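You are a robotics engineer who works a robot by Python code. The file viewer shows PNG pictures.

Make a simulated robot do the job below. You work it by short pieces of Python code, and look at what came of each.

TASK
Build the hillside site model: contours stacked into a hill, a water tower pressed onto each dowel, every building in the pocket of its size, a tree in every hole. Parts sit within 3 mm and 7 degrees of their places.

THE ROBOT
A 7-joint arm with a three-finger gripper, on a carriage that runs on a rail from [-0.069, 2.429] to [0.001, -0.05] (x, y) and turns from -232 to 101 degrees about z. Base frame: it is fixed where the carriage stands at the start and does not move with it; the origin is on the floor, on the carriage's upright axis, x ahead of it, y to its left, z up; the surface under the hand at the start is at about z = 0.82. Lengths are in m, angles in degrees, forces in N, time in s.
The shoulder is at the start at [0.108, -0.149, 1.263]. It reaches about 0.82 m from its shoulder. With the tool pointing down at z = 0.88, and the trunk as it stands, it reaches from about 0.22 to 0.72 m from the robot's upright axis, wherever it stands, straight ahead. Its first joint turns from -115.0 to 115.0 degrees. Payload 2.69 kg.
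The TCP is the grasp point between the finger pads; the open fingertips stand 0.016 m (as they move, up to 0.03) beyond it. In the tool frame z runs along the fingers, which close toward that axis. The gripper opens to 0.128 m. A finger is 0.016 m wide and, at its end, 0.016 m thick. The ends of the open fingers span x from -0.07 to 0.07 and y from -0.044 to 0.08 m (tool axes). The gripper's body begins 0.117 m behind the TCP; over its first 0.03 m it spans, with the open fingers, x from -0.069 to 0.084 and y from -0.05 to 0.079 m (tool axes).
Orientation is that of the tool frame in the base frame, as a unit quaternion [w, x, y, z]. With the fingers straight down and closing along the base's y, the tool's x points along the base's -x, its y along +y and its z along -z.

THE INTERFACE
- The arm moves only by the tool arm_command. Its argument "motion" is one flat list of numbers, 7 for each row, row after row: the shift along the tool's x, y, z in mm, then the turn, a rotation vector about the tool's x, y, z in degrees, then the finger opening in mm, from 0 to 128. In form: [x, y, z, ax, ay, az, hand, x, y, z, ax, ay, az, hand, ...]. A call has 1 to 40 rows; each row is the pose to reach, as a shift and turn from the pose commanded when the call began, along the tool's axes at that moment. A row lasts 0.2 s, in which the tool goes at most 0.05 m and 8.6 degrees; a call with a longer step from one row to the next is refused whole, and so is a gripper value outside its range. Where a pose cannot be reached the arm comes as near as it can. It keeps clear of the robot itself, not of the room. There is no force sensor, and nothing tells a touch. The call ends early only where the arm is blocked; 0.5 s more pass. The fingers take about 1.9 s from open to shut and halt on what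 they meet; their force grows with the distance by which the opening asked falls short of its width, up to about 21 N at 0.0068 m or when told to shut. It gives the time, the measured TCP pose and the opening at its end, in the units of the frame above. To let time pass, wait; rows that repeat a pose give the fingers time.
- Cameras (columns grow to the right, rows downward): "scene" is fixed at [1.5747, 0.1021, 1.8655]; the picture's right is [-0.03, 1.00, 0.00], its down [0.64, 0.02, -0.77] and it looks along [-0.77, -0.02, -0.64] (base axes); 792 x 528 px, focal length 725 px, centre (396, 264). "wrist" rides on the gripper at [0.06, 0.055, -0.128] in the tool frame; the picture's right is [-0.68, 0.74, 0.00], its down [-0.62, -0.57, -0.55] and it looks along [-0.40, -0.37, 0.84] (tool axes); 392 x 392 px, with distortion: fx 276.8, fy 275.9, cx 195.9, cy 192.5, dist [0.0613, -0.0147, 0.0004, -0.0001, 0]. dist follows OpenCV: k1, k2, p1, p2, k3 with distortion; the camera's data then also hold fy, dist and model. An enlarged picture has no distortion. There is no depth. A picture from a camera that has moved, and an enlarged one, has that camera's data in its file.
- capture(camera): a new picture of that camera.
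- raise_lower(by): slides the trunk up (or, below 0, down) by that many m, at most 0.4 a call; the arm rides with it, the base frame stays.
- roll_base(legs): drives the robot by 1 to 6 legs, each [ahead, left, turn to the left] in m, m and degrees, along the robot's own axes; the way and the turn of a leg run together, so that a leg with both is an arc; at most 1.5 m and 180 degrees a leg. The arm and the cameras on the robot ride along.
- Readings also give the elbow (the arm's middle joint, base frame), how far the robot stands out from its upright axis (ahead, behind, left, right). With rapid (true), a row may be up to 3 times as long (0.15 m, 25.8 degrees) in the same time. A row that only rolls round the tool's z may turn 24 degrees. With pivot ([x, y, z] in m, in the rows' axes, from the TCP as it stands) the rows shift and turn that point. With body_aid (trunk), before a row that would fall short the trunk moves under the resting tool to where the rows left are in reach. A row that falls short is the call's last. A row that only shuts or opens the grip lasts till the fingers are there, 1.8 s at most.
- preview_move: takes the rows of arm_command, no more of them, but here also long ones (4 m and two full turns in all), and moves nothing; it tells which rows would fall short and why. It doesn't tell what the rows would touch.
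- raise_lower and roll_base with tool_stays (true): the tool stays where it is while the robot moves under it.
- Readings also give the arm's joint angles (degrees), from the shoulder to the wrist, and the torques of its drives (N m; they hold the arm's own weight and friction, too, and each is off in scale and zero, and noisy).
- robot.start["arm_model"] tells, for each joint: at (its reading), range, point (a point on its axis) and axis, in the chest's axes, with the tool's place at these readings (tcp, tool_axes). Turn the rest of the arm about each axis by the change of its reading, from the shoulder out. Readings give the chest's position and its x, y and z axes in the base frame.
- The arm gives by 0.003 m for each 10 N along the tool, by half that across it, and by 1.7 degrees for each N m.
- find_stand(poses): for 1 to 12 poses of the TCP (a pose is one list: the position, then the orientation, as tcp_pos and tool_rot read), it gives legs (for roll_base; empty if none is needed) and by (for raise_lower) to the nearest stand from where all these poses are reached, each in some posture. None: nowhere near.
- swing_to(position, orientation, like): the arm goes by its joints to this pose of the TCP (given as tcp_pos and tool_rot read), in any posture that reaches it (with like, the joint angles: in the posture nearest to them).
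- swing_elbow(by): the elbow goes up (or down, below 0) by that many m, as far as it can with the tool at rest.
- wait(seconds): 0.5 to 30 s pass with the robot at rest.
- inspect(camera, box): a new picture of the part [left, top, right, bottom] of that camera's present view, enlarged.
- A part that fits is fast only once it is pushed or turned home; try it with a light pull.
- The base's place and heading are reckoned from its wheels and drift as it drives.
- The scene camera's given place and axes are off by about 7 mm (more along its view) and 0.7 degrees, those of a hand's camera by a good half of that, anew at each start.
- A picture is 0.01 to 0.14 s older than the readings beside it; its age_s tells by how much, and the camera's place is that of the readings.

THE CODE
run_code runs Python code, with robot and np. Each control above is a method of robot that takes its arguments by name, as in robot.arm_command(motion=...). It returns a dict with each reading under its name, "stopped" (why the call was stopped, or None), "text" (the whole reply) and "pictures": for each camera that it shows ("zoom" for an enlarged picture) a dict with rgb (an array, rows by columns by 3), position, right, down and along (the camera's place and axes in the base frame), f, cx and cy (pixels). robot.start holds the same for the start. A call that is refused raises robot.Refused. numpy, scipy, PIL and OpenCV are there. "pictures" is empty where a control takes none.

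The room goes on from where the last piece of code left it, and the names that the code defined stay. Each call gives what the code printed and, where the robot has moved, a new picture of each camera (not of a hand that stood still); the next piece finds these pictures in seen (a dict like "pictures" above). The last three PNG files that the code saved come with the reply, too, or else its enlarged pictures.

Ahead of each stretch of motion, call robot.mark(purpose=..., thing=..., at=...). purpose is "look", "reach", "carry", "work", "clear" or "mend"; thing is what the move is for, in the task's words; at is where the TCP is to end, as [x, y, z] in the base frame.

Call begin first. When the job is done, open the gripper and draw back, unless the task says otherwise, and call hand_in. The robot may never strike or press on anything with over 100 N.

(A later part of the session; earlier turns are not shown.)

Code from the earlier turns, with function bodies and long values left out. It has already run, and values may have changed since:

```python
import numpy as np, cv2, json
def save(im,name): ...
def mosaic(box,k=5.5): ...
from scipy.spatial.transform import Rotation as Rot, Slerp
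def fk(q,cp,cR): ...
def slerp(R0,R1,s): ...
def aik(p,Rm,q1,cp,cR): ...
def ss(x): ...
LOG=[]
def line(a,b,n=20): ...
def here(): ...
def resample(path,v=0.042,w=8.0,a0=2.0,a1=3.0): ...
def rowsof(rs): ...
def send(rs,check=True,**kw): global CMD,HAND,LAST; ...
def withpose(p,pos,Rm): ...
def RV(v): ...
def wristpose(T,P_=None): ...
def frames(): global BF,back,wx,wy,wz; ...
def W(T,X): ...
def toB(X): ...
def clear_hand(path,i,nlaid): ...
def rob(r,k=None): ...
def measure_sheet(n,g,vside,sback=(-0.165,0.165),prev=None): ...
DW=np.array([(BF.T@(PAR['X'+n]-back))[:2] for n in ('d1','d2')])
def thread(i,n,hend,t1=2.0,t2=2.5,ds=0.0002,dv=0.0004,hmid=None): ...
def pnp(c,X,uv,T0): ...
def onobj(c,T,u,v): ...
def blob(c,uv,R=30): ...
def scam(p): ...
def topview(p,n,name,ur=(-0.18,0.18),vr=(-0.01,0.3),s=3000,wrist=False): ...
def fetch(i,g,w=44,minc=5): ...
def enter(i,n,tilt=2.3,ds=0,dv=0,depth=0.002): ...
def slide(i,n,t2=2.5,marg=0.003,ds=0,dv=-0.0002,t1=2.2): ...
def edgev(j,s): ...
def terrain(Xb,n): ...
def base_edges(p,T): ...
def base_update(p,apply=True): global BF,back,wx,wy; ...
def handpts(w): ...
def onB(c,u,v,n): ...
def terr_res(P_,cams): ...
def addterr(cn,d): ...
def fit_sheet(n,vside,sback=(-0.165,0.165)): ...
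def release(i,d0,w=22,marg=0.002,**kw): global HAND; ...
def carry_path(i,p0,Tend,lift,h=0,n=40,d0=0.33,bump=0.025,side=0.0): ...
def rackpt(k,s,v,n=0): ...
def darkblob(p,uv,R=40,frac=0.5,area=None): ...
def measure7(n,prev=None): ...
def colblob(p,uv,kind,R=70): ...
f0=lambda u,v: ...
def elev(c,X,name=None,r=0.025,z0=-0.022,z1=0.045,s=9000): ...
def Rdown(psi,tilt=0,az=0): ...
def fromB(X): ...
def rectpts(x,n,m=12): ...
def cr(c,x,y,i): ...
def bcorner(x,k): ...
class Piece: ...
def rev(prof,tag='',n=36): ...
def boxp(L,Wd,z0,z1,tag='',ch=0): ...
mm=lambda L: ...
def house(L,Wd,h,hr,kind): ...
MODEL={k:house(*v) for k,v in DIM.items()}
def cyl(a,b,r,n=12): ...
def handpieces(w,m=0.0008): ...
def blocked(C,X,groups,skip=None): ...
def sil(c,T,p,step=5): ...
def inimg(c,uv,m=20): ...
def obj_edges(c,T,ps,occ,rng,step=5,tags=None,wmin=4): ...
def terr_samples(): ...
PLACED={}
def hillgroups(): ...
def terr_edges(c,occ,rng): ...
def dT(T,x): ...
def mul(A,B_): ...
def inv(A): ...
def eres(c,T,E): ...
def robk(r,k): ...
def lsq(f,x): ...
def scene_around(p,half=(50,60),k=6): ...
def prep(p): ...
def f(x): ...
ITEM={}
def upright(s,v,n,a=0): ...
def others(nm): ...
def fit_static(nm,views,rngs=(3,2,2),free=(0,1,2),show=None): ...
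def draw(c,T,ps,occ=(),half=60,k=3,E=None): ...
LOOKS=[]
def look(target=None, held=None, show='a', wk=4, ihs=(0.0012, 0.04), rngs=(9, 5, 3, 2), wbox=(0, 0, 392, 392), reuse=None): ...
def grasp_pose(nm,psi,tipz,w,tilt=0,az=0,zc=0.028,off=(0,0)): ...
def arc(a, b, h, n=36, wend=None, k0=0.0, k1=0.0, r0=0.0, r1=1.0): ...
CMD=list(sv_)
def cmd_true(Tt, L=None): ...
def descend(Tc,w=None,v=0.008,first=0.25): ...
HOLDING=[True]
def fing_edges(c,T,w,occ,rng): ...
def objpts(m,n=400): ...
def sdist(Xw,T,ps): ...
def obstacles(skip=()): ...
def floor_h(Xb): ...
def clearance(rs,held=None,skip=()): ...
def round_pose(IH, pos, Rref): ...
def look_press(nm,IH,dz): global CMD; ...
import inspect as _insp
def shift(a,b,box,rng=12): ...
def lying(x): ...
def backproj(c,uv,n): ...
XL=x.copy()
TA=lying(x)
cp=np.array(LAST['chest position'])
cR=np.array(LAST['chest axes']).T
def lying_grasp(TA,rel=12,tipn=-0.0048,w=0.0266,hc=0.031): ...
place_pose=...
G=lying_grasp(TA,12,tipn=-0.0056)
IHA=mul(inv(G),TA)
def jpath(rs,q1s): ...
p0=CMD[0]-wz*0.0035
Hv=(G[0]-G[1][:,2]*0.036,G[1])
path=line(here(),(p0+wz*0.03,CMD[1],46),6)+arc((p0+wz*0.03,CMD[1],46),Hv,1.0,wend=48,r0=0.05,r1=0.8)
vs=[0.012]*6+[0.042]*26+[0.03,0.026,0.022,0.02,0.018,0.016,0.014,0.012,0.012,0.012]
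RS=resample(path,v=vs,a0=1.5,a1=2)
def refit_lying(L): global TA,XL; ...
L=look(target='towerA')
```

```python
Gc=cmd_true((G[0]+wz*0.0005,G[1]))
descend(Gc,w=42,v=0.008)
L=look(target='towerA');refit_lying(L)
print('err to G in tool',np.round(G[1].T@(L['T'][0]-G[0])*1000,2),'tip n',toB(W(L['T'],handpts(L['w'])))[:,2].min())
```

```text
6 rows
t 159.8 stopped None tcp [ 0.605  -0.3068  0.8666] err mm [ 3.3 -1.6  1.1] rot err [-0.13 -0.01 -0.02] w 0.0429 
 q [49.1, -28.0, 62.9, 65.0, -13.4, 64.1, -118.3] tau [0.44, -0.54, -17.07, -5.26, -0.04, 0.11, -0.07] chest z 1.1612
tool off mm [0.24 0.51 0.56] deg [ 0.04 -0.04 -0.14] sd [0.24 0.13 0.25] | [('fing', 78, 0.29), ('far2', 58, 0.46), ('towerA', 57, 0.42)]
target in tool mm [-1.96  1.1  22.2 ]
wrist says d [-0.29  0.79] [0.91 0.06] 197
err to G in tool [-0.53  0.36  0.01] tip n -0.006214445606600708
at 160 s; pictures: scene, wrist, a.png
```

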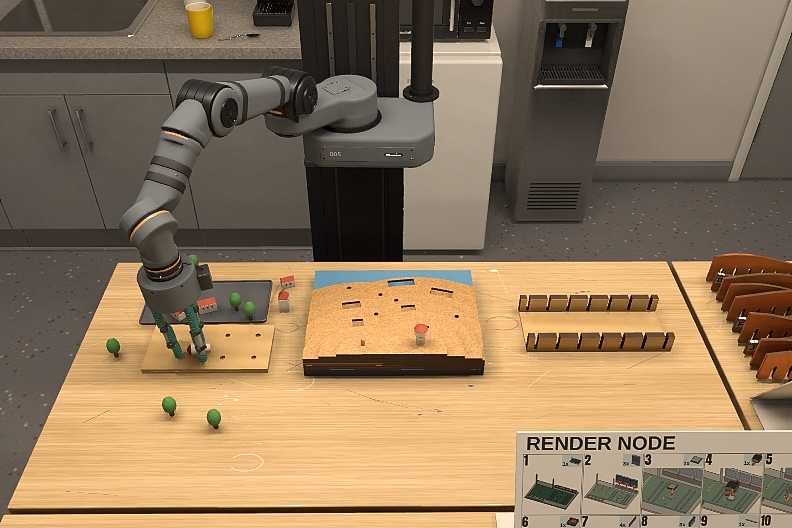

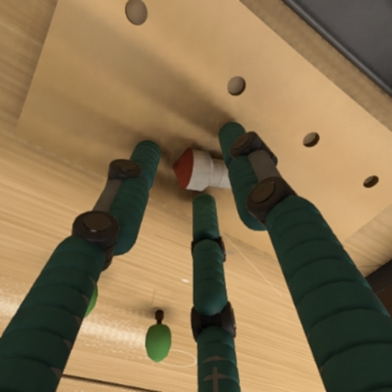

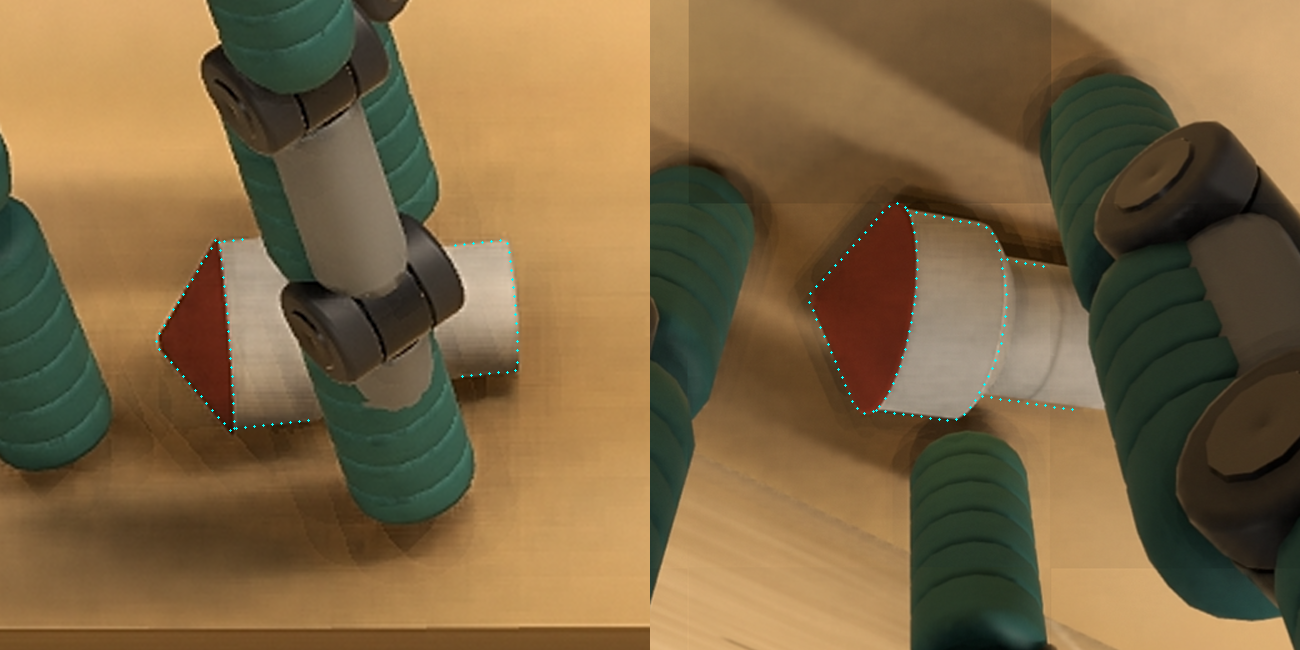

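```python
p1=CMD[0]+CMD[1][:,0]*0.0006
send([(p1,CMD[1],34),(p1,CMD[1],29),(p1,CMD[1],24),(p1,CMD[1],0)],check=False)
HOLDING[0]=True
IHA=mul(inv(L['T']),TA)
L=look(held=('towerA',IHA),ihs=(0.0015,0.08));IHA=L['IH']
print('apex in tool',np.round(W(IHA,[0,0,0.0442])[0]*1000,1),'rim',np.round(W(IHA,[0,0,0.025])[0]*1000,1),'rel',np.degrees(np.arcsin(-IHA[1][2,2])))
```

```text
t 161.2 stopped None tcp [ 0.604  -0.308   0.8656] err mm [ 2.5 -2.2  0.1] rot err [-0.13 -0.01 -0.02] w 0.0255 
 q [49.1, -27.9, 63.1, 64.7, -13.4, 64.1, -118.4] tau [0.43, -0.77, -17.27, -5.02, -0.03, 0.06, -0.03] chest z 1.1612
tool off mm [-0.21 -0.06  0.31] deg [ 0.05  0.07 -0.23] sd [0.55 0.32 0.5 ] | [('fing', 67, 0.27), ('far2', 58, 0.65), ('held_s', 76, 0.28), ('held_w', 100, 0.49)]
in hand d mm [ 0.28  0.65 -1.58] deg [-13.49   7.88  -0.05] sd [0.23 0.2  0.48] [1.85 1.36 0.11]
part at [-358.45   60.17    2.19] lean s,v [-53.52 -19.01] yaw -72.58
apex in tool [11.4 -7.2 17.4] rim [-4.2  3.2 21.3] rel 11.682653706145096
at 161 s; pictures: scene, wrist, a.png
```

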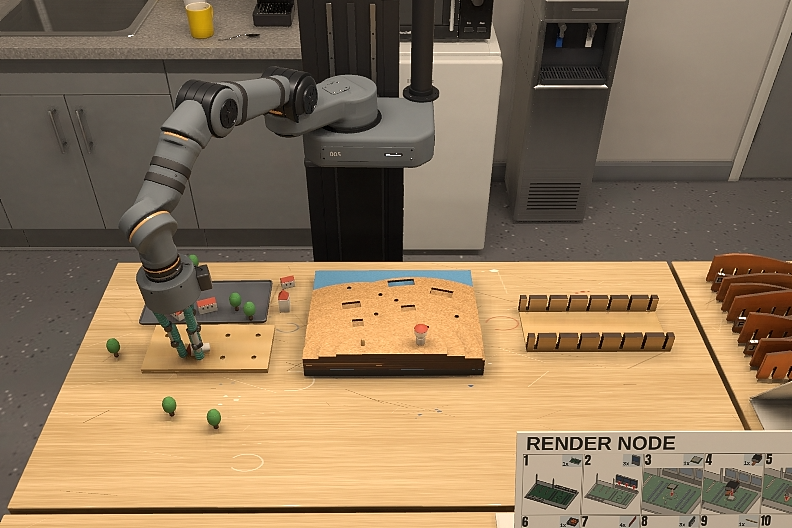

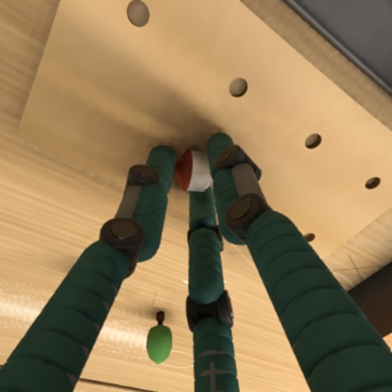

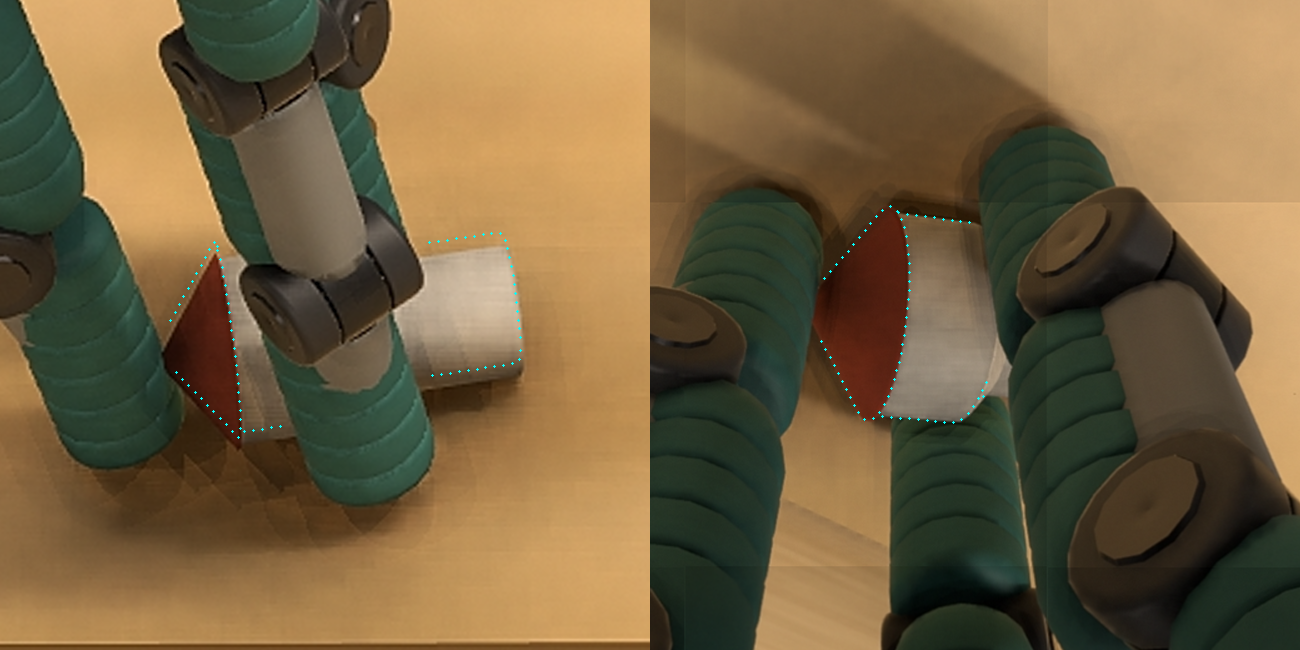

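```python
src=_insp.getsource(look).replace("Rr=RV(x[9:])@held[1][1]","Rr=held[1][1]@RV(x[9:])").replace("if it>0: E.append(('held_s'","if it>=s_from: E.append(('held_s'").replace("reuse=None):","reuse=None,s_from=1):")
LOOKSRC=src;exec(src)
IH0=mul(inv(G),TA)
L=look(held=('towerA',IH0),ihs=(0.0008,0.03),reuse=L,s_from=0,rngs=(7,5,3,2));IHA=L['IH']
print('apex in tool',np.round(W(IHA,[0,0,0.0442])[0]*1000,1),'rim',np.round(W(IHA,[0,0,0.025])[0]*1000,1),'rel',np.degrees(np.arcsin(-IHA[1][2,2])))
```

```text
tool off mm [ 0.17 -0.19  0.06] deg [ 0.01  0.03 -0.15] sd [0.52 0.29 0.48] | [('fing', 70, 0.14), ('far2', 58, 0.43), ('held_s', 98, 0.17), ('held_w', 101, 0.38)]
in hand d mm [ 0.54 -0.17 -0.49] deg [-0.2   3.61 -0.  ] sd [0.2  0.18 0.41] [0.47 0.42 0.11]
part at [-358.37   59.32    0.62] lean s,v [-53.41 -19.11] yaw -70.39
apex in tool [11.1 -7.6 18.3] rim [-4.5  2.8 22.3] rel 12.176964710818783
at 161 s; pictures: a.png
```

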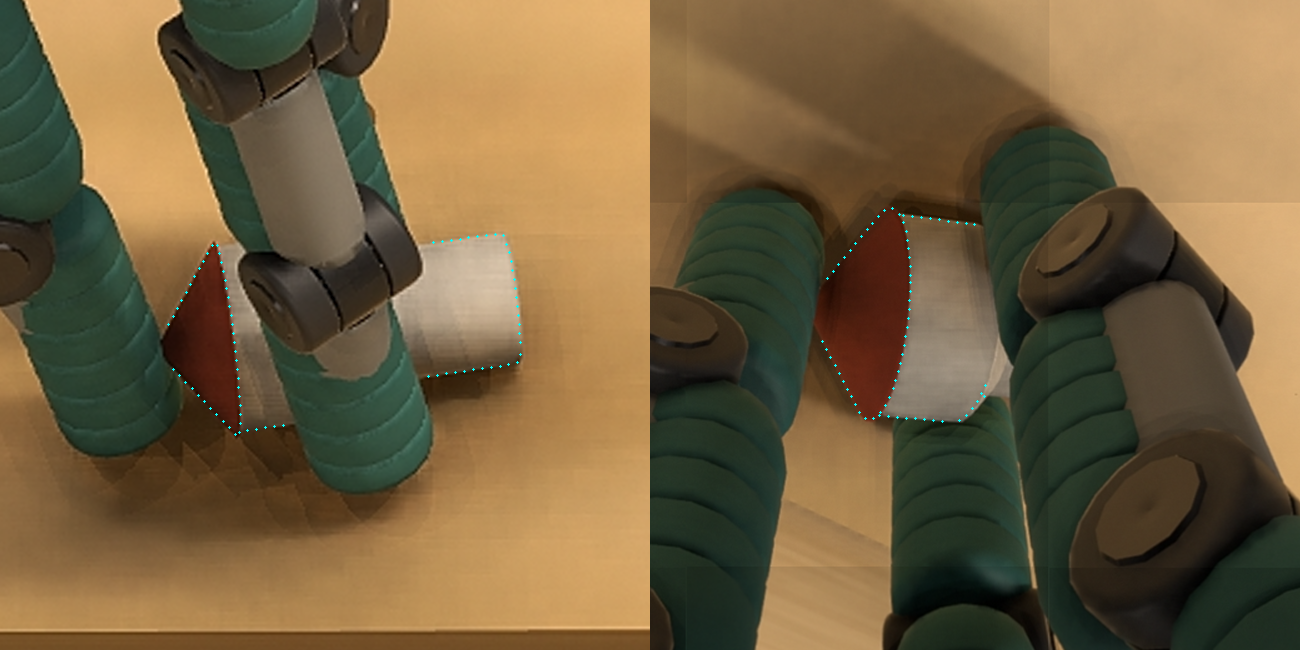

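```python
def carryA(a,pr,yr,h=1.0,n=36,hov=0.0225):
    P=place_pose(IHA,a,0.042+hov);A=here()
    ax=A[1]@IHA[1][:,2];k=np.cross(ax,wz);th=np.arctan2(np.linalg.norm(k),ax@wz);k/=np.linalg.norm(k)
    R1=RV(k*th)@A[1];yaw=Rot.from_matrix(P[1]@R1.T).as_rotvec()
    pa=arc(A,P,h,n=n);out=[]
    for i,(p,_,w) in enumerate(pa):
        s=(i+1)/n;out.append((p,RV(yaw*ss((s-yr[0])/(yr[1]-yr[0])))@RV(k*th*ss((s-pr[0])/(pr[1]-pr[0])))@A[1],0))
    return out
for a,pr,yr in [(-18,(0.1,0.8),(0.3,0.92)),(-18,(0.08,0.88),(0.15,0.92))]:
    pa=carryA(a,pr,yr);RS=resample(pa,v=0.036,w=7.5);print(a,pr,yr,len(RS))
    for q1 in (49,35):
        J=jpath(RS,np.linspace(49,q1,len(RS)));print(q1,[j[3:] if j else None for j in J])
    _=clearance(RS,held=('towerA',IHA))
    print(robot.preview_move(motion=rowsof(RS))['text'])
```

```text
-18 (0.1, 0.8) (0.3, 0.92) 20
49 [[67, -13, 64, -119], [66, -15, 68, -120], [67, -17, 72, -120], [76, -20, 66, -110], [85, -26, 59, -95], [92, -36, 54, -80], [97, -47, 53, -65], [100, -58, 53, -51], [103, -68, 56, -40], [106, -77, 60, -31], [108, -85, 64, -24], [109, -93, 69, -18], [110, -100, 74, -13], [111, -107, 79, -9], [112, -114, 84, -5], [113, -121, 88, -2], [115, -129, 92, 2], [115, -134, 93, 5], [113, -134, 93, 6], [112, -135, 93, 6]]
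35 [[67, -13, 64, -119], [67, -15, 68, -120], [68, -17, 72, -120], [78, -20, 65, -110], [87, -26, 57, -96], [94, -35, 52, -79], [100, -47, 51, -64], [104, -59, 51, -50], [108, -70, 54, -37], [111, -79, 57, -27], [113, -88, 62, -19], [115, -95, 67, -13], [117, -102, 73, -7], [119, -109, 78, -3], [120, -116, 84, 1], [121, -122, 89, 5], [123, -130, 94, 9], [124, -136, 96, 12], [122, -136, 96, 13], [121, -136, 97, 14]]
hand-obj [63, 76, 83, 97, 100, 99, 102, 105, 109, 111, 114, 106, 91, 78, 71, 67, 59, 41, 24, (19, 'd1')]
hand-floor [10, 36, 71, 98, 109, 116, 120, 123, 125, 127, 119, 107, 95, 90, 90, 82, 73, 56, 38, 33]
part-obj [74, 90, 94, 96, 96, 100, 103, 105, 108, 114, 125, 129, 114, 95, 74, 55, 49, 31, (14, 'd1'), (8, 'd1')]
part-floor [9, 35, 68, 92, 102, 107, 111, 113, 115, 128, 130, 131, 83, 83, 77, 69, 63, 45, 28, 23]
every row is in reach
-18 (0.08, 0.88) (0.15, 0.92) 19
49 [[67, -13, 64, -119], [66, -15, 68, -120], [68, -17, 71, -119], [77, -20, 65, -110], [86, -25, 58, -100], [94, -33, 51, -88], [100, -43, 46, -74], [106, -55, 44, -59], [111, -68, 45, -44], [114, -81, 48, -31], [117, -92, 53, -20], [119, -101, 59, -12], [120, -109, 65, -6], [120, -116, 73, -1], [119, -123, 80, 2], [118, -130, 88, 4], [115, -134, 93, 5], [113, -134, 93, 6], [112, -135, 93, 6]]
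35 [[67, -13, 64, -119], [67, -15, 68, -120], [69, -17, 71, -119], [78, -20, 65, -111], [88, -25, 56, -100], [96, -32, 49, -88], [103, -43, 44, -73], [110, -56, 42, -57], [115, -71, 43, -40], [119, -84, 46, -26], [123, -95, 51, -15], [125, -105, 58, -6], [127, -112, 66, 0], [128, -119, 74, 5], [127, -125, 82, 8], [126, -131, 91, 10], [124, -136, 96, 12], [122, -136, 96, 13], [121, -136, 97, 14]]
hand-obj [63, 76, 83, 97, 101, 100, 103, 107, 110, 114, 116, 99, 81, 69, 66, 58, 41, 24, (19, 'd1')]
hand-floor [10, 36, 71, 99, 110, 117, 121, 124, 126, 128, 111, 93, 88, 88, 80, 73, 56, 38, 33]
part-obj [74, 90, 94, 96, 96, 101, 104, 106, 109, 119, 125, 117, 95, 73, 53, 48, 31, (14, 'd1'), (8, 'd1')]
part-floor [9, 35, 68, 93, 103, 108, 112, 114, 115, 128, 129, 83, 80, 74, 67, 62, 45, 28, 23]
every row is in reach
at 161 s; pictures: scene, wrist
```

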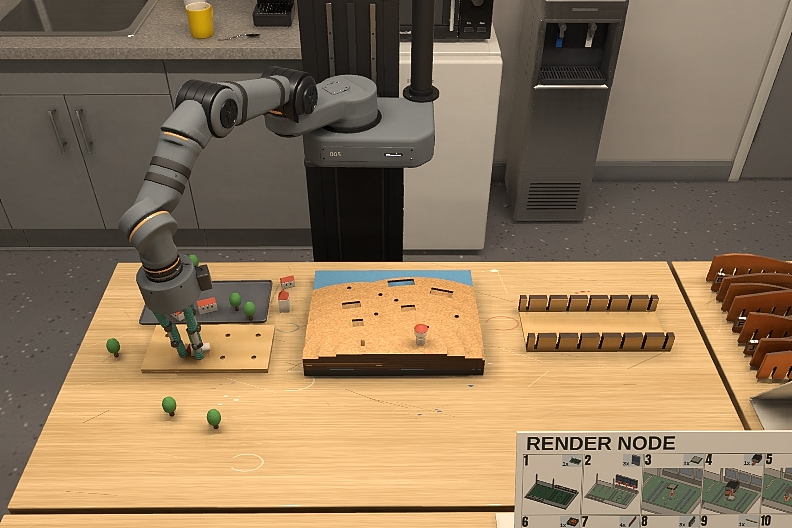

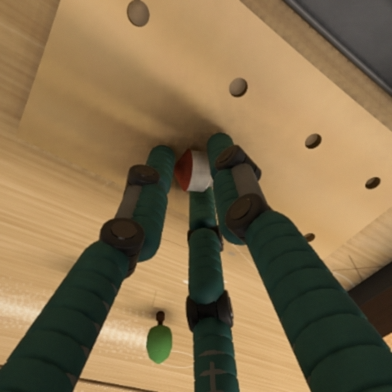

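```python
AZ_A=-17
pa=carryA(AZ_A,(0.1,0.8),(0.3,0.9),hov=0.0245);vs=[0.018,0.022,0.028]+[0.036]*26+[0.028,0.022,0.018,0.015,0.012,0.011,0.010]
RS=resample(pa,v=vs,w=7.5,a0=2,a1=2)
robot.mark(purpose='carry',thing='water tower',at=[float(v) for v in place_pose(IHA,AZ_A,0.042)[0]])
send(RS)
LOOKS.clear();L=look(held=('towerA',IHA),ihs=(0.0008,0.03),rngs=(12,7,4,3,2))
```

```text
t 166.0 stopped None tcp [0.6    0.0264 0.9392] err mm [ 2.5 -3.6 -2.6] rot err [-0.54 -0.25  0.18] w 0.0252 
 q [53.1, -108.4, 69.9, 109.6, -136.7, 93.2, 5.1] tau [0.46, -1.18, -14.64, -1.56, -0.21, 1.27, -0.03] chest z 1.1649
tool off mm [ 0.01 -0.9  -1.42] deg [-0.09 -0.06 -0.06] sd [0.23 0.14 0.29] | [('fing', 88, 0.21), ('terr', 18, 0.2), ('held_s', 129, 0.33), ('held_w', 101, 0.47)]
in hand d mm [0.27 0.03 0.22] deg [-0.57  3.1  -0.  ] sd [0.15 0.17 0.36] [0.37 0.33 0.11]
part at [-60.57  24.05  65.31] lean s,v [ 3.22 -0.35] yaw -17.86
at 166 s; pictures: scene, wrist, a.png
```

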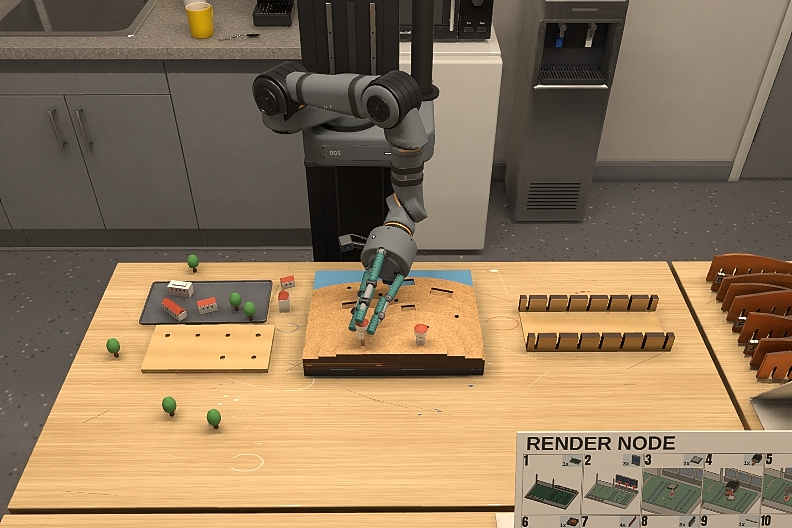

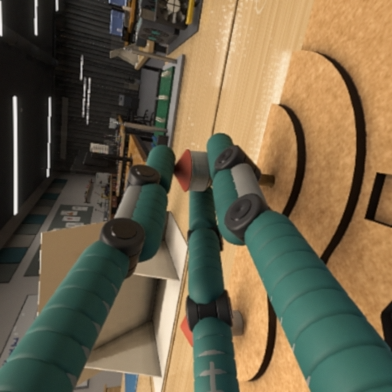

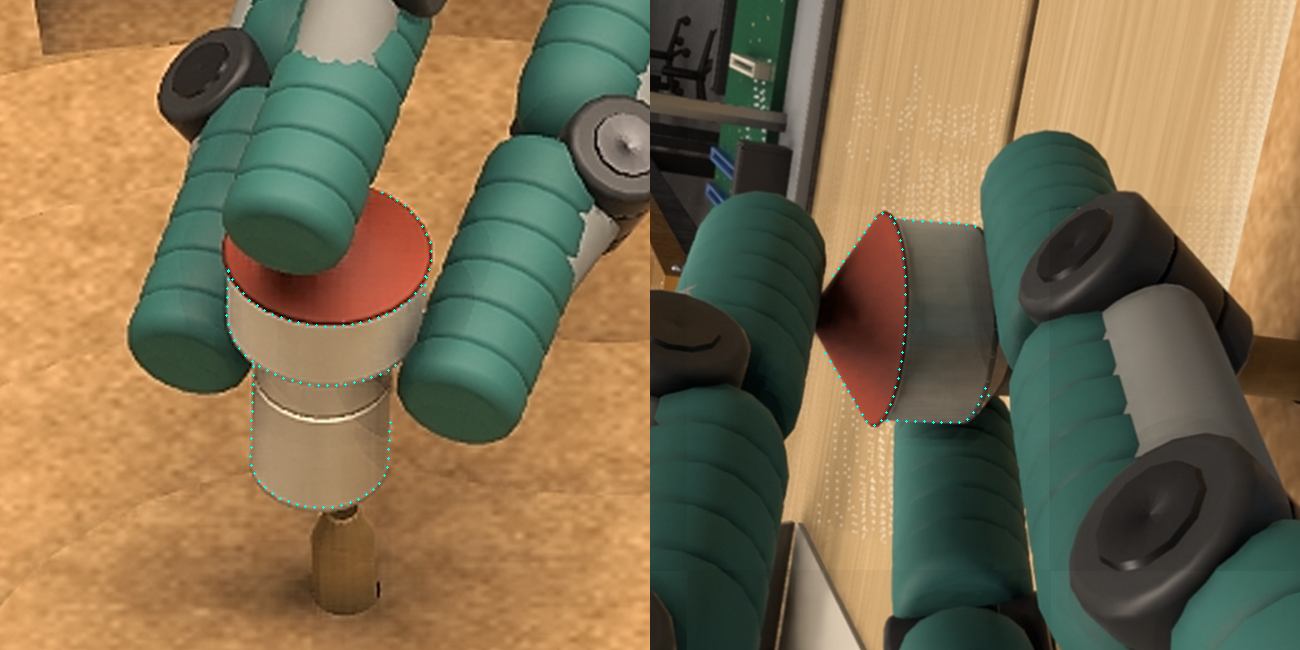

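```python
IHA=L['IH']
Tt=round_pose(IHA,fromB([*DW[0],0.0545])[0],L['T'][1]);Tc=cmd_true(Tt)
a=here();up=wz*0.0055
send([(a[0]*0.5+(Tc[0]+up+wz*0.003)*0.5,slerp(a[1],Tc[1],0.5),0),(Tc[0]+up,Tc[1],0),(Tc[0]+up*0.5,Tc[1],0),(Tc[0],Tc[1],0)])
L=look(held=('towerA',IHA),ihs=(0.0008,0.03))
```

```text
t 167.2 stopped None tcp [0.5999 0.0288 0.9297] err mm [ 2.7 -1.8 -1.5] rot err [-0.28 -0.31 -0.09] w 0.0252 
 q [53.7, -108.8, 71.2, 108.9, -137.7, 92.8, 9.3] tau [-0.3, -0.45, -14.32, -2.08, -0.08, 1.33, -0.08] chest z 1.1648
tool off mm [ 0.   -0.19 -0.18] deg [-0.07 -0.13 -0.01] sd [0.24 0.13 0.26] | [('fing', 89, 0.23), ('terr', 24, 0.13), ('towerB', 6, 2.27), ('held_s', 126, 0.28), ('held_w', 101, 0.49)]
in hand d mm [ 0.08  0.03 -0.14] deg [-0.12 -0.13  0.  ] sd [0.15 0.17 0.36] [0.38 0.35 0.11]
part at [-57.23  24.09  55.84] lean s,v [-0.11  0.23] yaw -17.78
at 167 s; pictures: scene, wrist, a.png
```

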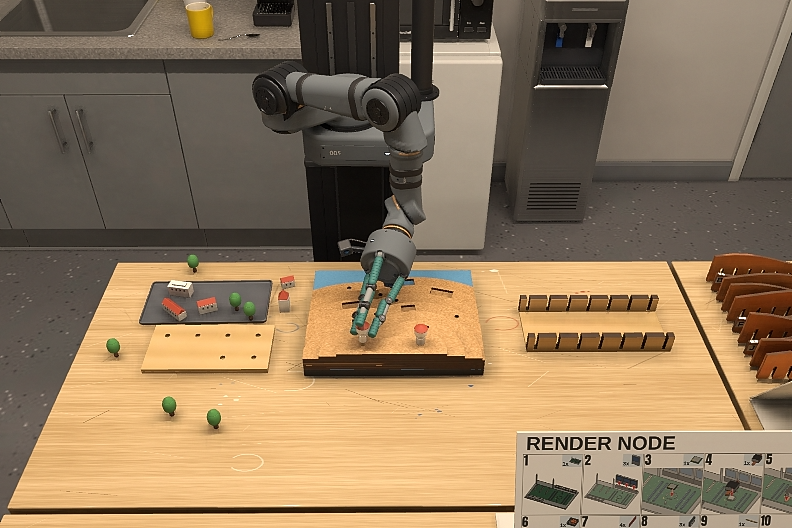

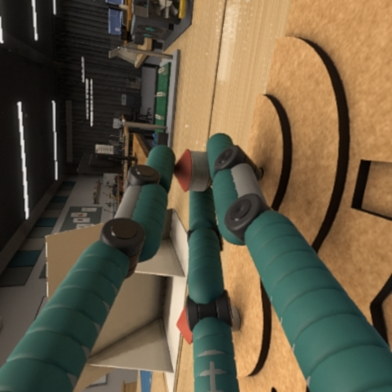

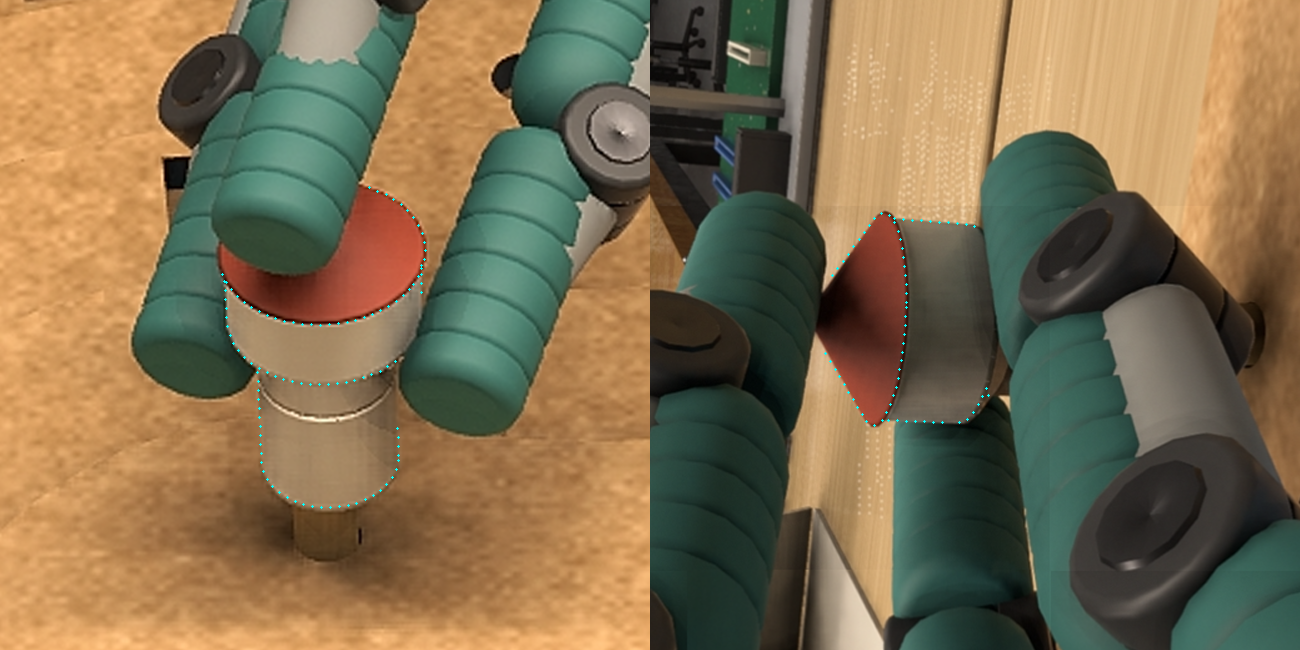

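```python
IHA=L['IH']
Tt=round_pose(IHA,fromB([DW[0][0]+0.0002,DW[0][1],0.0423])[0],L['T'][1]);Tc=cmd_true(Tt)
robot.mark(purpose='work',thing='water tower',at=[float(v) for v in Tt[0]])
send([(Tc[0]+wz*d,Tc[1],0) for d in (0.0115,0.008,0.0045,0.0015,-0.0005,-0.002)])
L=look_press('towerA',IHA,0.002)
```

```text
t 168.5 stopped None tcp [0.5995 0.0284 0.9181] err mm [ 2.1 -1.8  2.3] rot err [-0.21 -0.35 -0.1 ] w 0.0252 
 q [53.0, -108.1, 73.5, 107.4, -137.9, 92.9, 10.0] tau [-0.32, -0.75, -9.59, -0.38, -0.14, -0.87, 0.1] chest z 1.1633
tool off mm [ 0.47 -0.2   0.59] deg [-0.37 -0.   -0.2 ] sd [0.25 0.12 0.22] | [('fing', 86, 0.24), ('terr', 21, 0.52), ('towerB', 52, 1.26), ('held_s', 122, 0.24), ('held_w', 101, 0.54)]
in hand d mm [ 0.31  0.22 -0.64] deg [ 0.28 -0.26  0.  ] sd [0.15 0.17 0.34] [0.31 0.28 0.11]
part at [-58.08  24.47  43.31] lean s,v [-0.04 -0.33] yaw -17.98
at 169 s; pictures: scene, wrist, a.png
```

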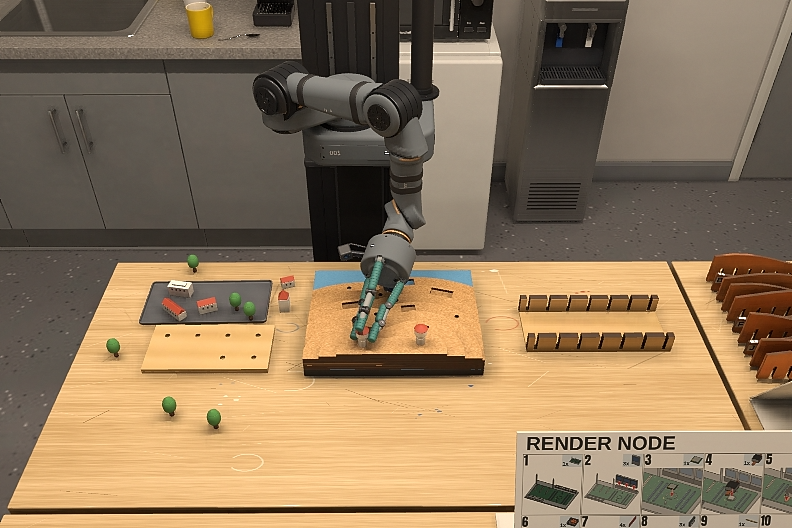

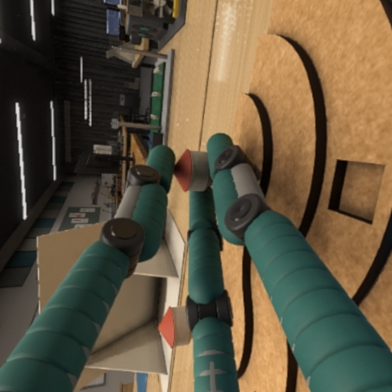

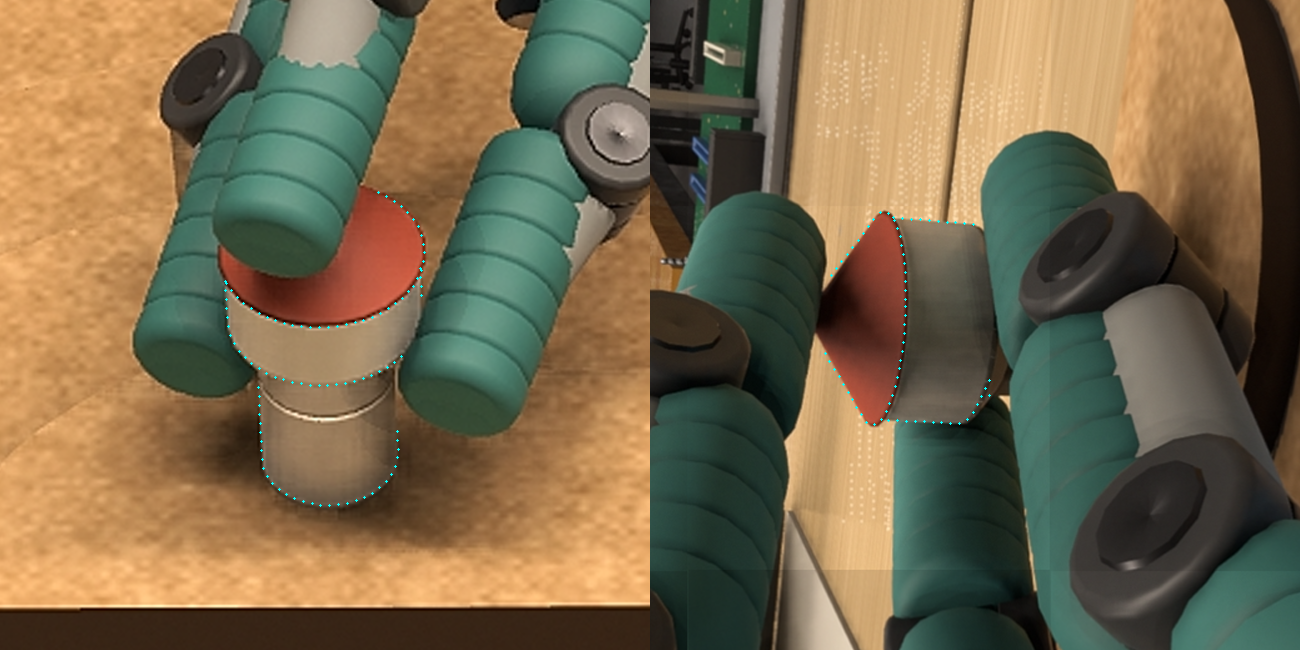

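```python
def tower_n(j,occ=()):
    c=scam(prep(scene_around(fromB([*DW[j],0.062])[0],(25,25))));x=np.array([0,0,0.043])
    Tx=lambda x:upright(DW[j][0]+x[0],DW[j][1]+x[1],x[2])
    for rng in (5,3,2):
        E=obj_edges(c,Tx(x),MODEL['tower'],list(occ),rng,step=3)
        x=lsq(lambda x:np.r_[robk(eres(c,Tx(x),E),0.7),x[0]/0.001,x[1]/0.00001],x).x
    print('tower',j,np.round(x*1000,2),len(E[0]),np.median(np.abs(eres(c,Tx(x),E))).round(2));return x
tower_n(1);tower_n(0,[(L['T'],handpieces(0.0252))])
send([(CMD[0]-wz*0.002,CMD[1],0)])
tower_n(0,[(L['T'],handpieces(0.0252))])
```

```text
tower 1 [-0.01 -0.   43.45] 171 0.44
tower 0 [-0.13  0.   43.57] 125 0.29
t 169.0 stopped None tcp [0.5995 0.0285 0.9179] err mm [ 2.1 -1.7  4.1] rot err [-0.14 -0.81 -0.08] w 0.0252 
 q [52.9, -108.0, 73.8, 107.1, -138.0, 93.3, 10.0] tau [-0.49, -0.78, -7.6, 0.35, -0.15, -1.89, 0.07] chest z 1.1632
tower 0 [-0.14  0.   43.59] 125 0.27
at 169 s; pictures: scene, wrist, 1262_zoom.png, 1263_zoom.png, 1266_zoom.png
```

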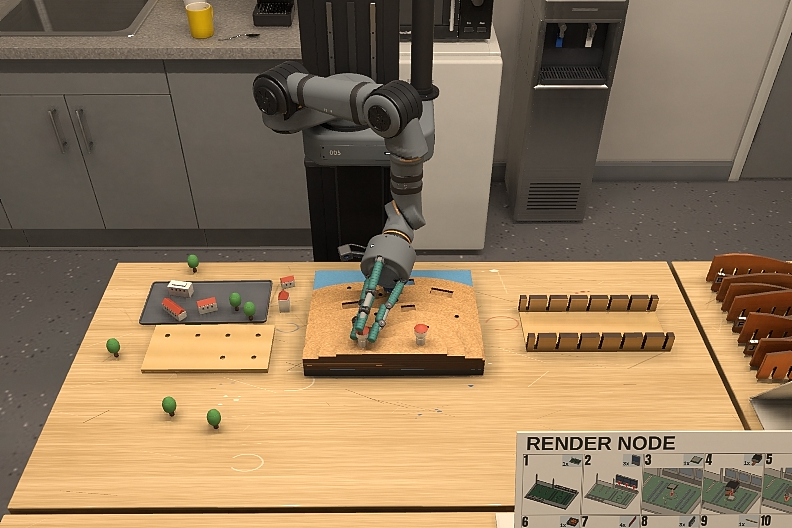

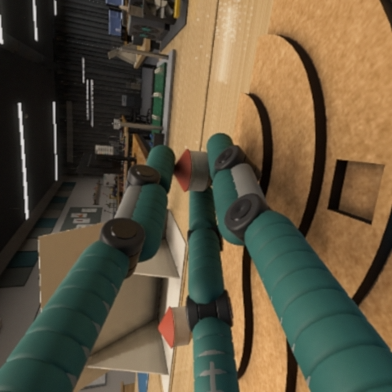

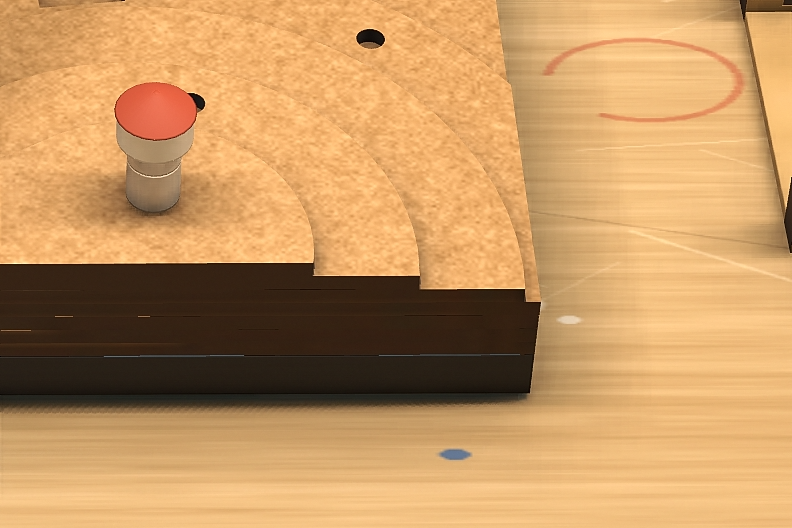

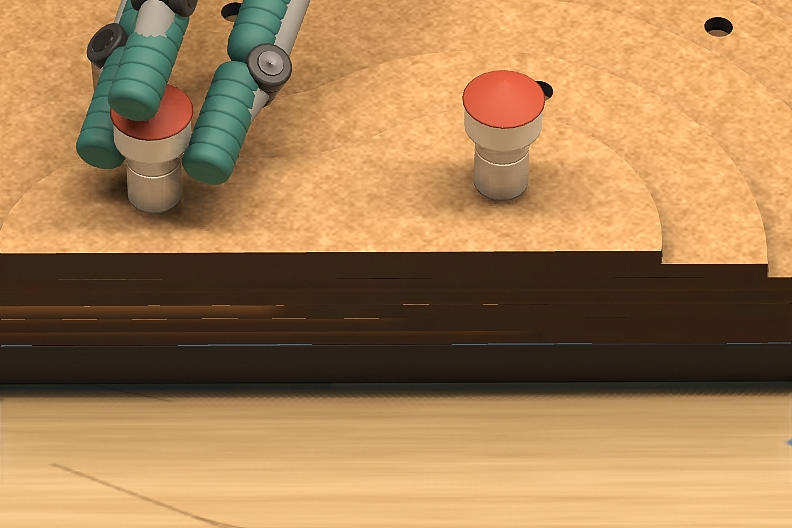

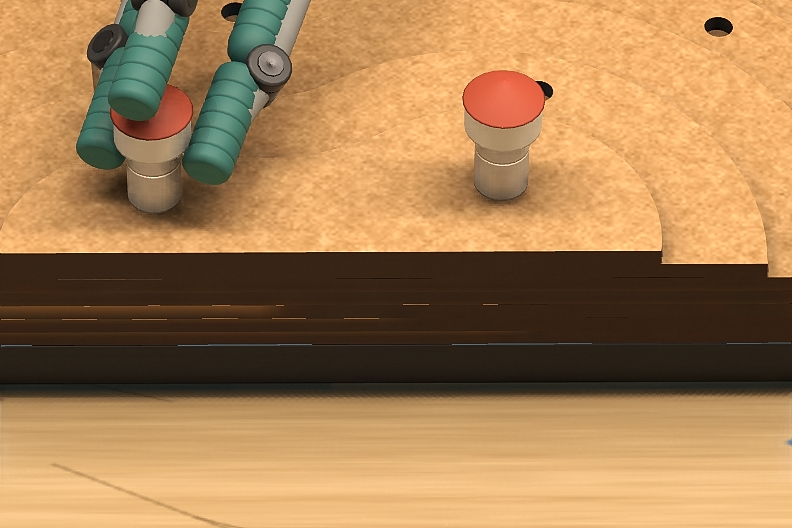

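```python
p0=CMD[0].copy()
robot.mark(purpose='work',thing='water tower',at=[float(v) for v in p0+wz*0.009])
send([(p0+wz*d,CMD[1],0) for d in (0.004,0.007,0.009)])
tower_n(0,[(L['T'],handpieces(0.0252))])
save(np.zeros((8,8,3),np.uint8),'a')
```

```text
t 170.6 stopped None tcp [0.5999 0.0276 0.9215] err mm [ 2.5 -2.6 -1.3] rot err [-0.   -0.13  0.14] w 0.0252 
 q [53.3, -108.1, 72.4, 108.4, -138.0, 92.5, 10.0] tau [0.84, -0.85, -14.72, -1.35, -0.11, 1.38, -0.04] chest z 1.1627
tower 0 [ 0.19  0.   41.32] 85 0.48
at 171 s; pictures: scene, wrist, a.png
```

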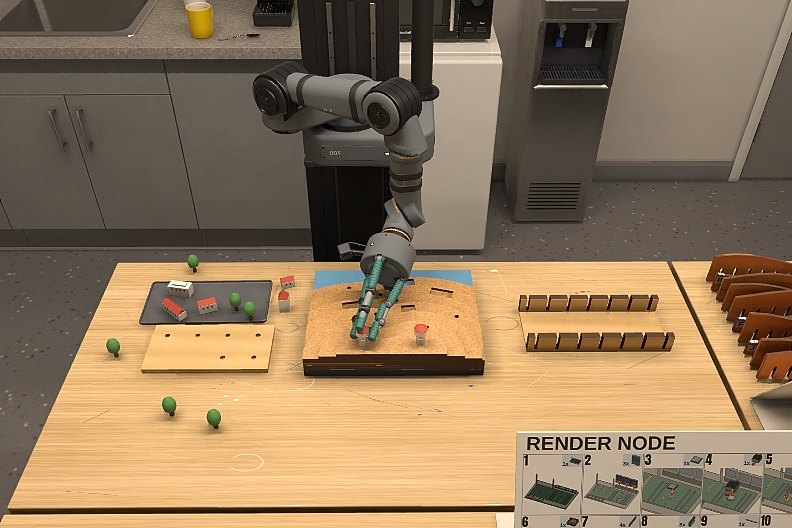

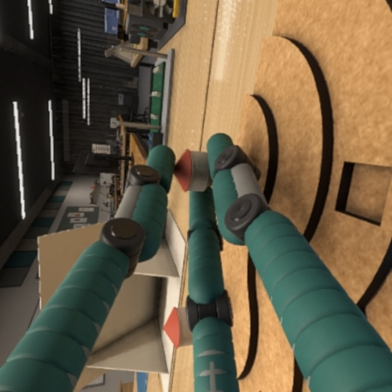

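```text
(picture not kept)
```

```python
LOOKS.clear();L=look(held=('towerA',IHA),ihs=(0.0008,0.03),s_from=0)
for c,l in LOG[-6:]: print(np.round(c[0],4),l['tcp_pos'],l['joint torques'],l['chest position'][2])
```

```text
tool off mm [ 0.79 -0.42 -0.95] deg [-0.39 -0.11 -0.06] sd [0.23 0.11 0.22] | [('fing', 87, 0.21), ('terr', 21, 0.18), ('towerB', 52, 1.59), ('held_s', 121, 0.3), ('held_w', 102, 0.55)]
in hand d mm [ 0.1   0.08 -0.44] deg [ 0.51 -0.5  -0.  ] sd [0.14 0.16 0.33] [0.37 0.33 0.11]
part at [-57.96  23.91  46.68] lean s,v [-0.31 -0.36] yaw -17.84
[ 0.6015 -0.3058  0.8655] [0.604, -0.308, 0.8656] [0.43, -0.77, -17.27, -5.02, -0.03, 0.06, -0.03] 1.1612
[0.5975 0.03   0.9418] [0.6, 0.0264, 0.9392] [0.46, -1.18, -14.64, -1.56, -0.21, 1.27, -0.03] 1.1649
[0.5972 0.0306 0.9312] [0.5999, 0.0288, 0.9297] [-0.3, -0.45, -14.32, -2.08, -0.08, 1.33, -0.08] 1.1648
[0.5974 0.0302 0.9158] [0.5995, 0.0284, 0.9181] [-0.32, -0.75, -9.59, -0.38, -0.14, -0.87, 0.1] 1.1633
[0.5974 0.0302 0.9138] [0.5995, 0.0285, 0.9179] [-0.49, -0.78, -7.6, 0.35, -0.15, -1.89, 0.07] 1.1632
[0.5974 0.0302 0.9228] [0.5999, 0.0276, 0.9215] [0.84, -0.85, -14.72, -1.35, -0.11, 1.38, -0.04] 1.1627
at 171 s; pictures: a.png
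```

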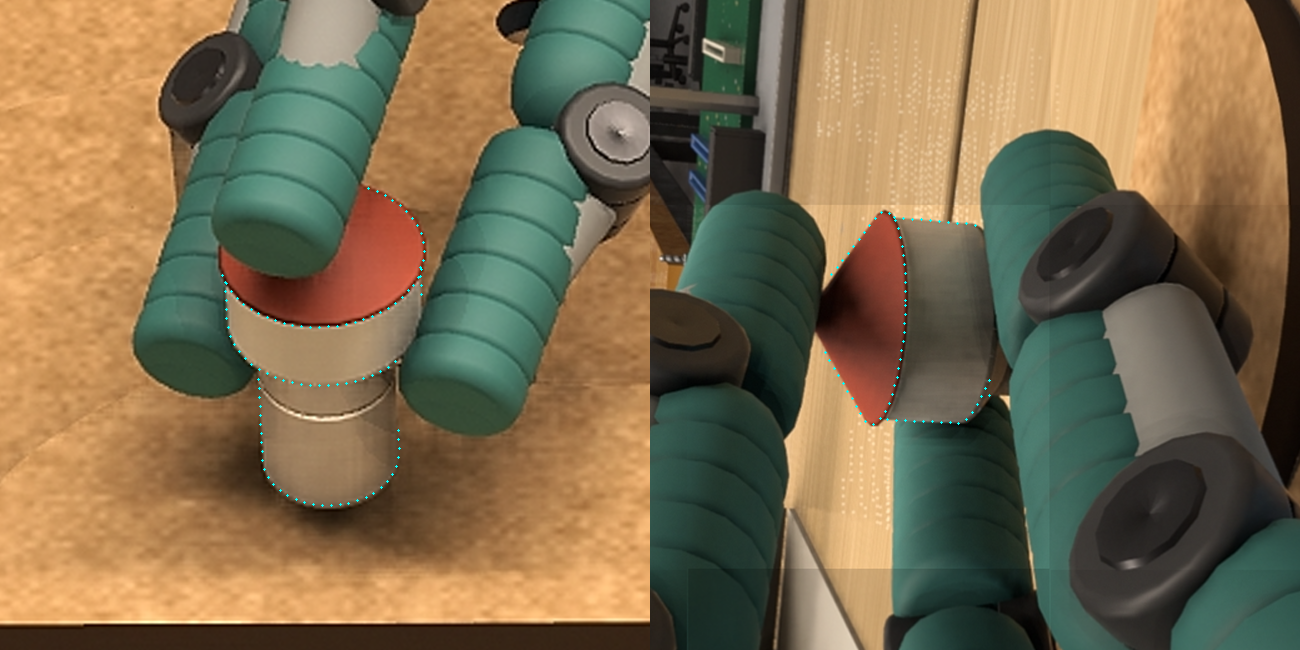

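```python
def force(l,l0,pt):
    _,_,P,A=fk(l['joint angles'],np.array(l['chest position']),np.array(l['chest axes']).T)
    J=np.array([np.cross(a,pt-p) for p,a in zip(P,A)]);dt=np.array(l['joint torques'])-np.array(l0['joint torques'])
    return np.round(dt[[2,3,5]]/-J[[2,3,5],2],1),np.round(J[[2,3,5],2],3)
for i,(c,l) in enumerate(LOG[-16:]): print(i-16,np.round(c[0],4),l['joint torques'])
iB=[i for i,(c,l) in enumerate(LOG) if abs(c[0][2]-0.9479)<1e-4 and abs(c[0][1]-0.133)<1e-3][-1]
for i in range(iB+1,iB+5): print('B',force(LOG[i][1],LOG[iB][1],fromB([*DW[1],0.06])[0]))
for i in (-3,-2,-1): print('A',force(LOG[i][1],LOG[-4][1],fromB([*DW[0],0.06])[0]))
P=(L['T'][0]-wz*0.0045,L['T'][1]);box=np.array([[x,y,z] for x in(-0.069,) for y in(-0.024,0.024) for z in(-0.122,-0.175)])
X=toB(W(P,np.vstack([handpts(0.025),box])));h=X[:,2]-floor_h(X);print(h.min(),h[-4:])
save(cv2.resize(mosaic([335,215,435,350],6)['rgb'],None,fx=1.5,fy=1.5),'a')
```

```text
-16 [ 0.6551 -0.1611  0.8744] [-0.11, -0.32, -17.1, -5.47, -0.12, 0.03, -0.08]
-15 [0.6091 0.1326 0.9585] [0.63, -0.97, -16.29, -5.31, -0.01, -0.12, -0.09]
-14 [0.6091 0.1331 0.9479] [0.25, -0.46, -15.95, -5.82, -0.08, -0.06, -0.07]
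-13 [0.6091 0.1328 0.9327] [0.47, -1.2, -11.48, -3.26, -0.04, -0.41, 0.0]
-12 [0.6091 0.1328 0.9297] [0.13, -1.19, -8.4, -2.21, 0.0, -0.46, 0.01]
-11 [0.6091 0.1328 0.9387] [0.46, -1.46, -16.93, -5.6, 0.05, -0.3, -0.07]
-10 [0.6091 0.1328 0.9407] [-0.18, -0.19, -19.19, -6.65, -0.24, -0.08, -0.09]
-9 [0.6091 0.1328 0.9372] [0.13, -0.81, -16.29, -5.3, -0.11, -0.06, -0.03]
-8 [ 0.6029 -0.3078  0.902 ] [0.83, -1.13, -16.79, -5.02, 0.05, -0.04, 0.01]
-7 [ 0.6017 -0.3052  0.8655] [0.44, -0.54, -17.07, -5.26, -0.04, 0.11, -0.07]
-6 [ 0.6015 -0.3058  0.8655] [0.43, -0.77, -17.27, -5.02, -0.03, 0.06, -0.03]
-5 [0.5975 0.03   0.9418] [0.46, -1.18, -14.64, -1.56, -0.21, 1.27, -0.03]
-4 [0.5972 0.0306 0.9312] [-0.3, -0.45, -14.32, -2.08, -0.08, 1.33, -0.08]
-3 [0.5974 0.0302 0.9158] [-0.32, -0.75, -9.59, -0.38, -0.14, -0.87, 0.1]
-2 [0.5974 0.0302 0.9138] [-0.49, -0.78, -7.6, 0.35, -0.15, -1.89, 0.07]
-1 [0.5974 0.0302 0.9228] [0.84, -0.85, -14.72, -1.35, -0.11, 1.38, -0.04]
B (array([    9.6,    11.8, -1449.7]), array([-0.466, -0.217, -0.   ]))
B (array([  16.1,   16.5, -249.3]), array([-0.468, -0.219, -0.002]))
B (array([  -2.1,    1. , -374.7]), array([-0.466, -0.218, -0.001]))
B (array([ -7. ,  -3.8, -41.6]), array([-0.465, -0.217, -0.   ]))
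A (array([11.3, 12.9,  9.8]), array([-0.417, -0.132,  0.225]))
A (array([16.1, 18.5, 14.3]), array([-0.417, -0.132,  0.224]))
A (array([-1. ,  5.4, -0.2]), array([-0.42 , -0.135,  0.226]))
0.009310701694608348 [0.0396 0.0633 0.0178 0.0355]
at 171 s; pictures: a.png
```

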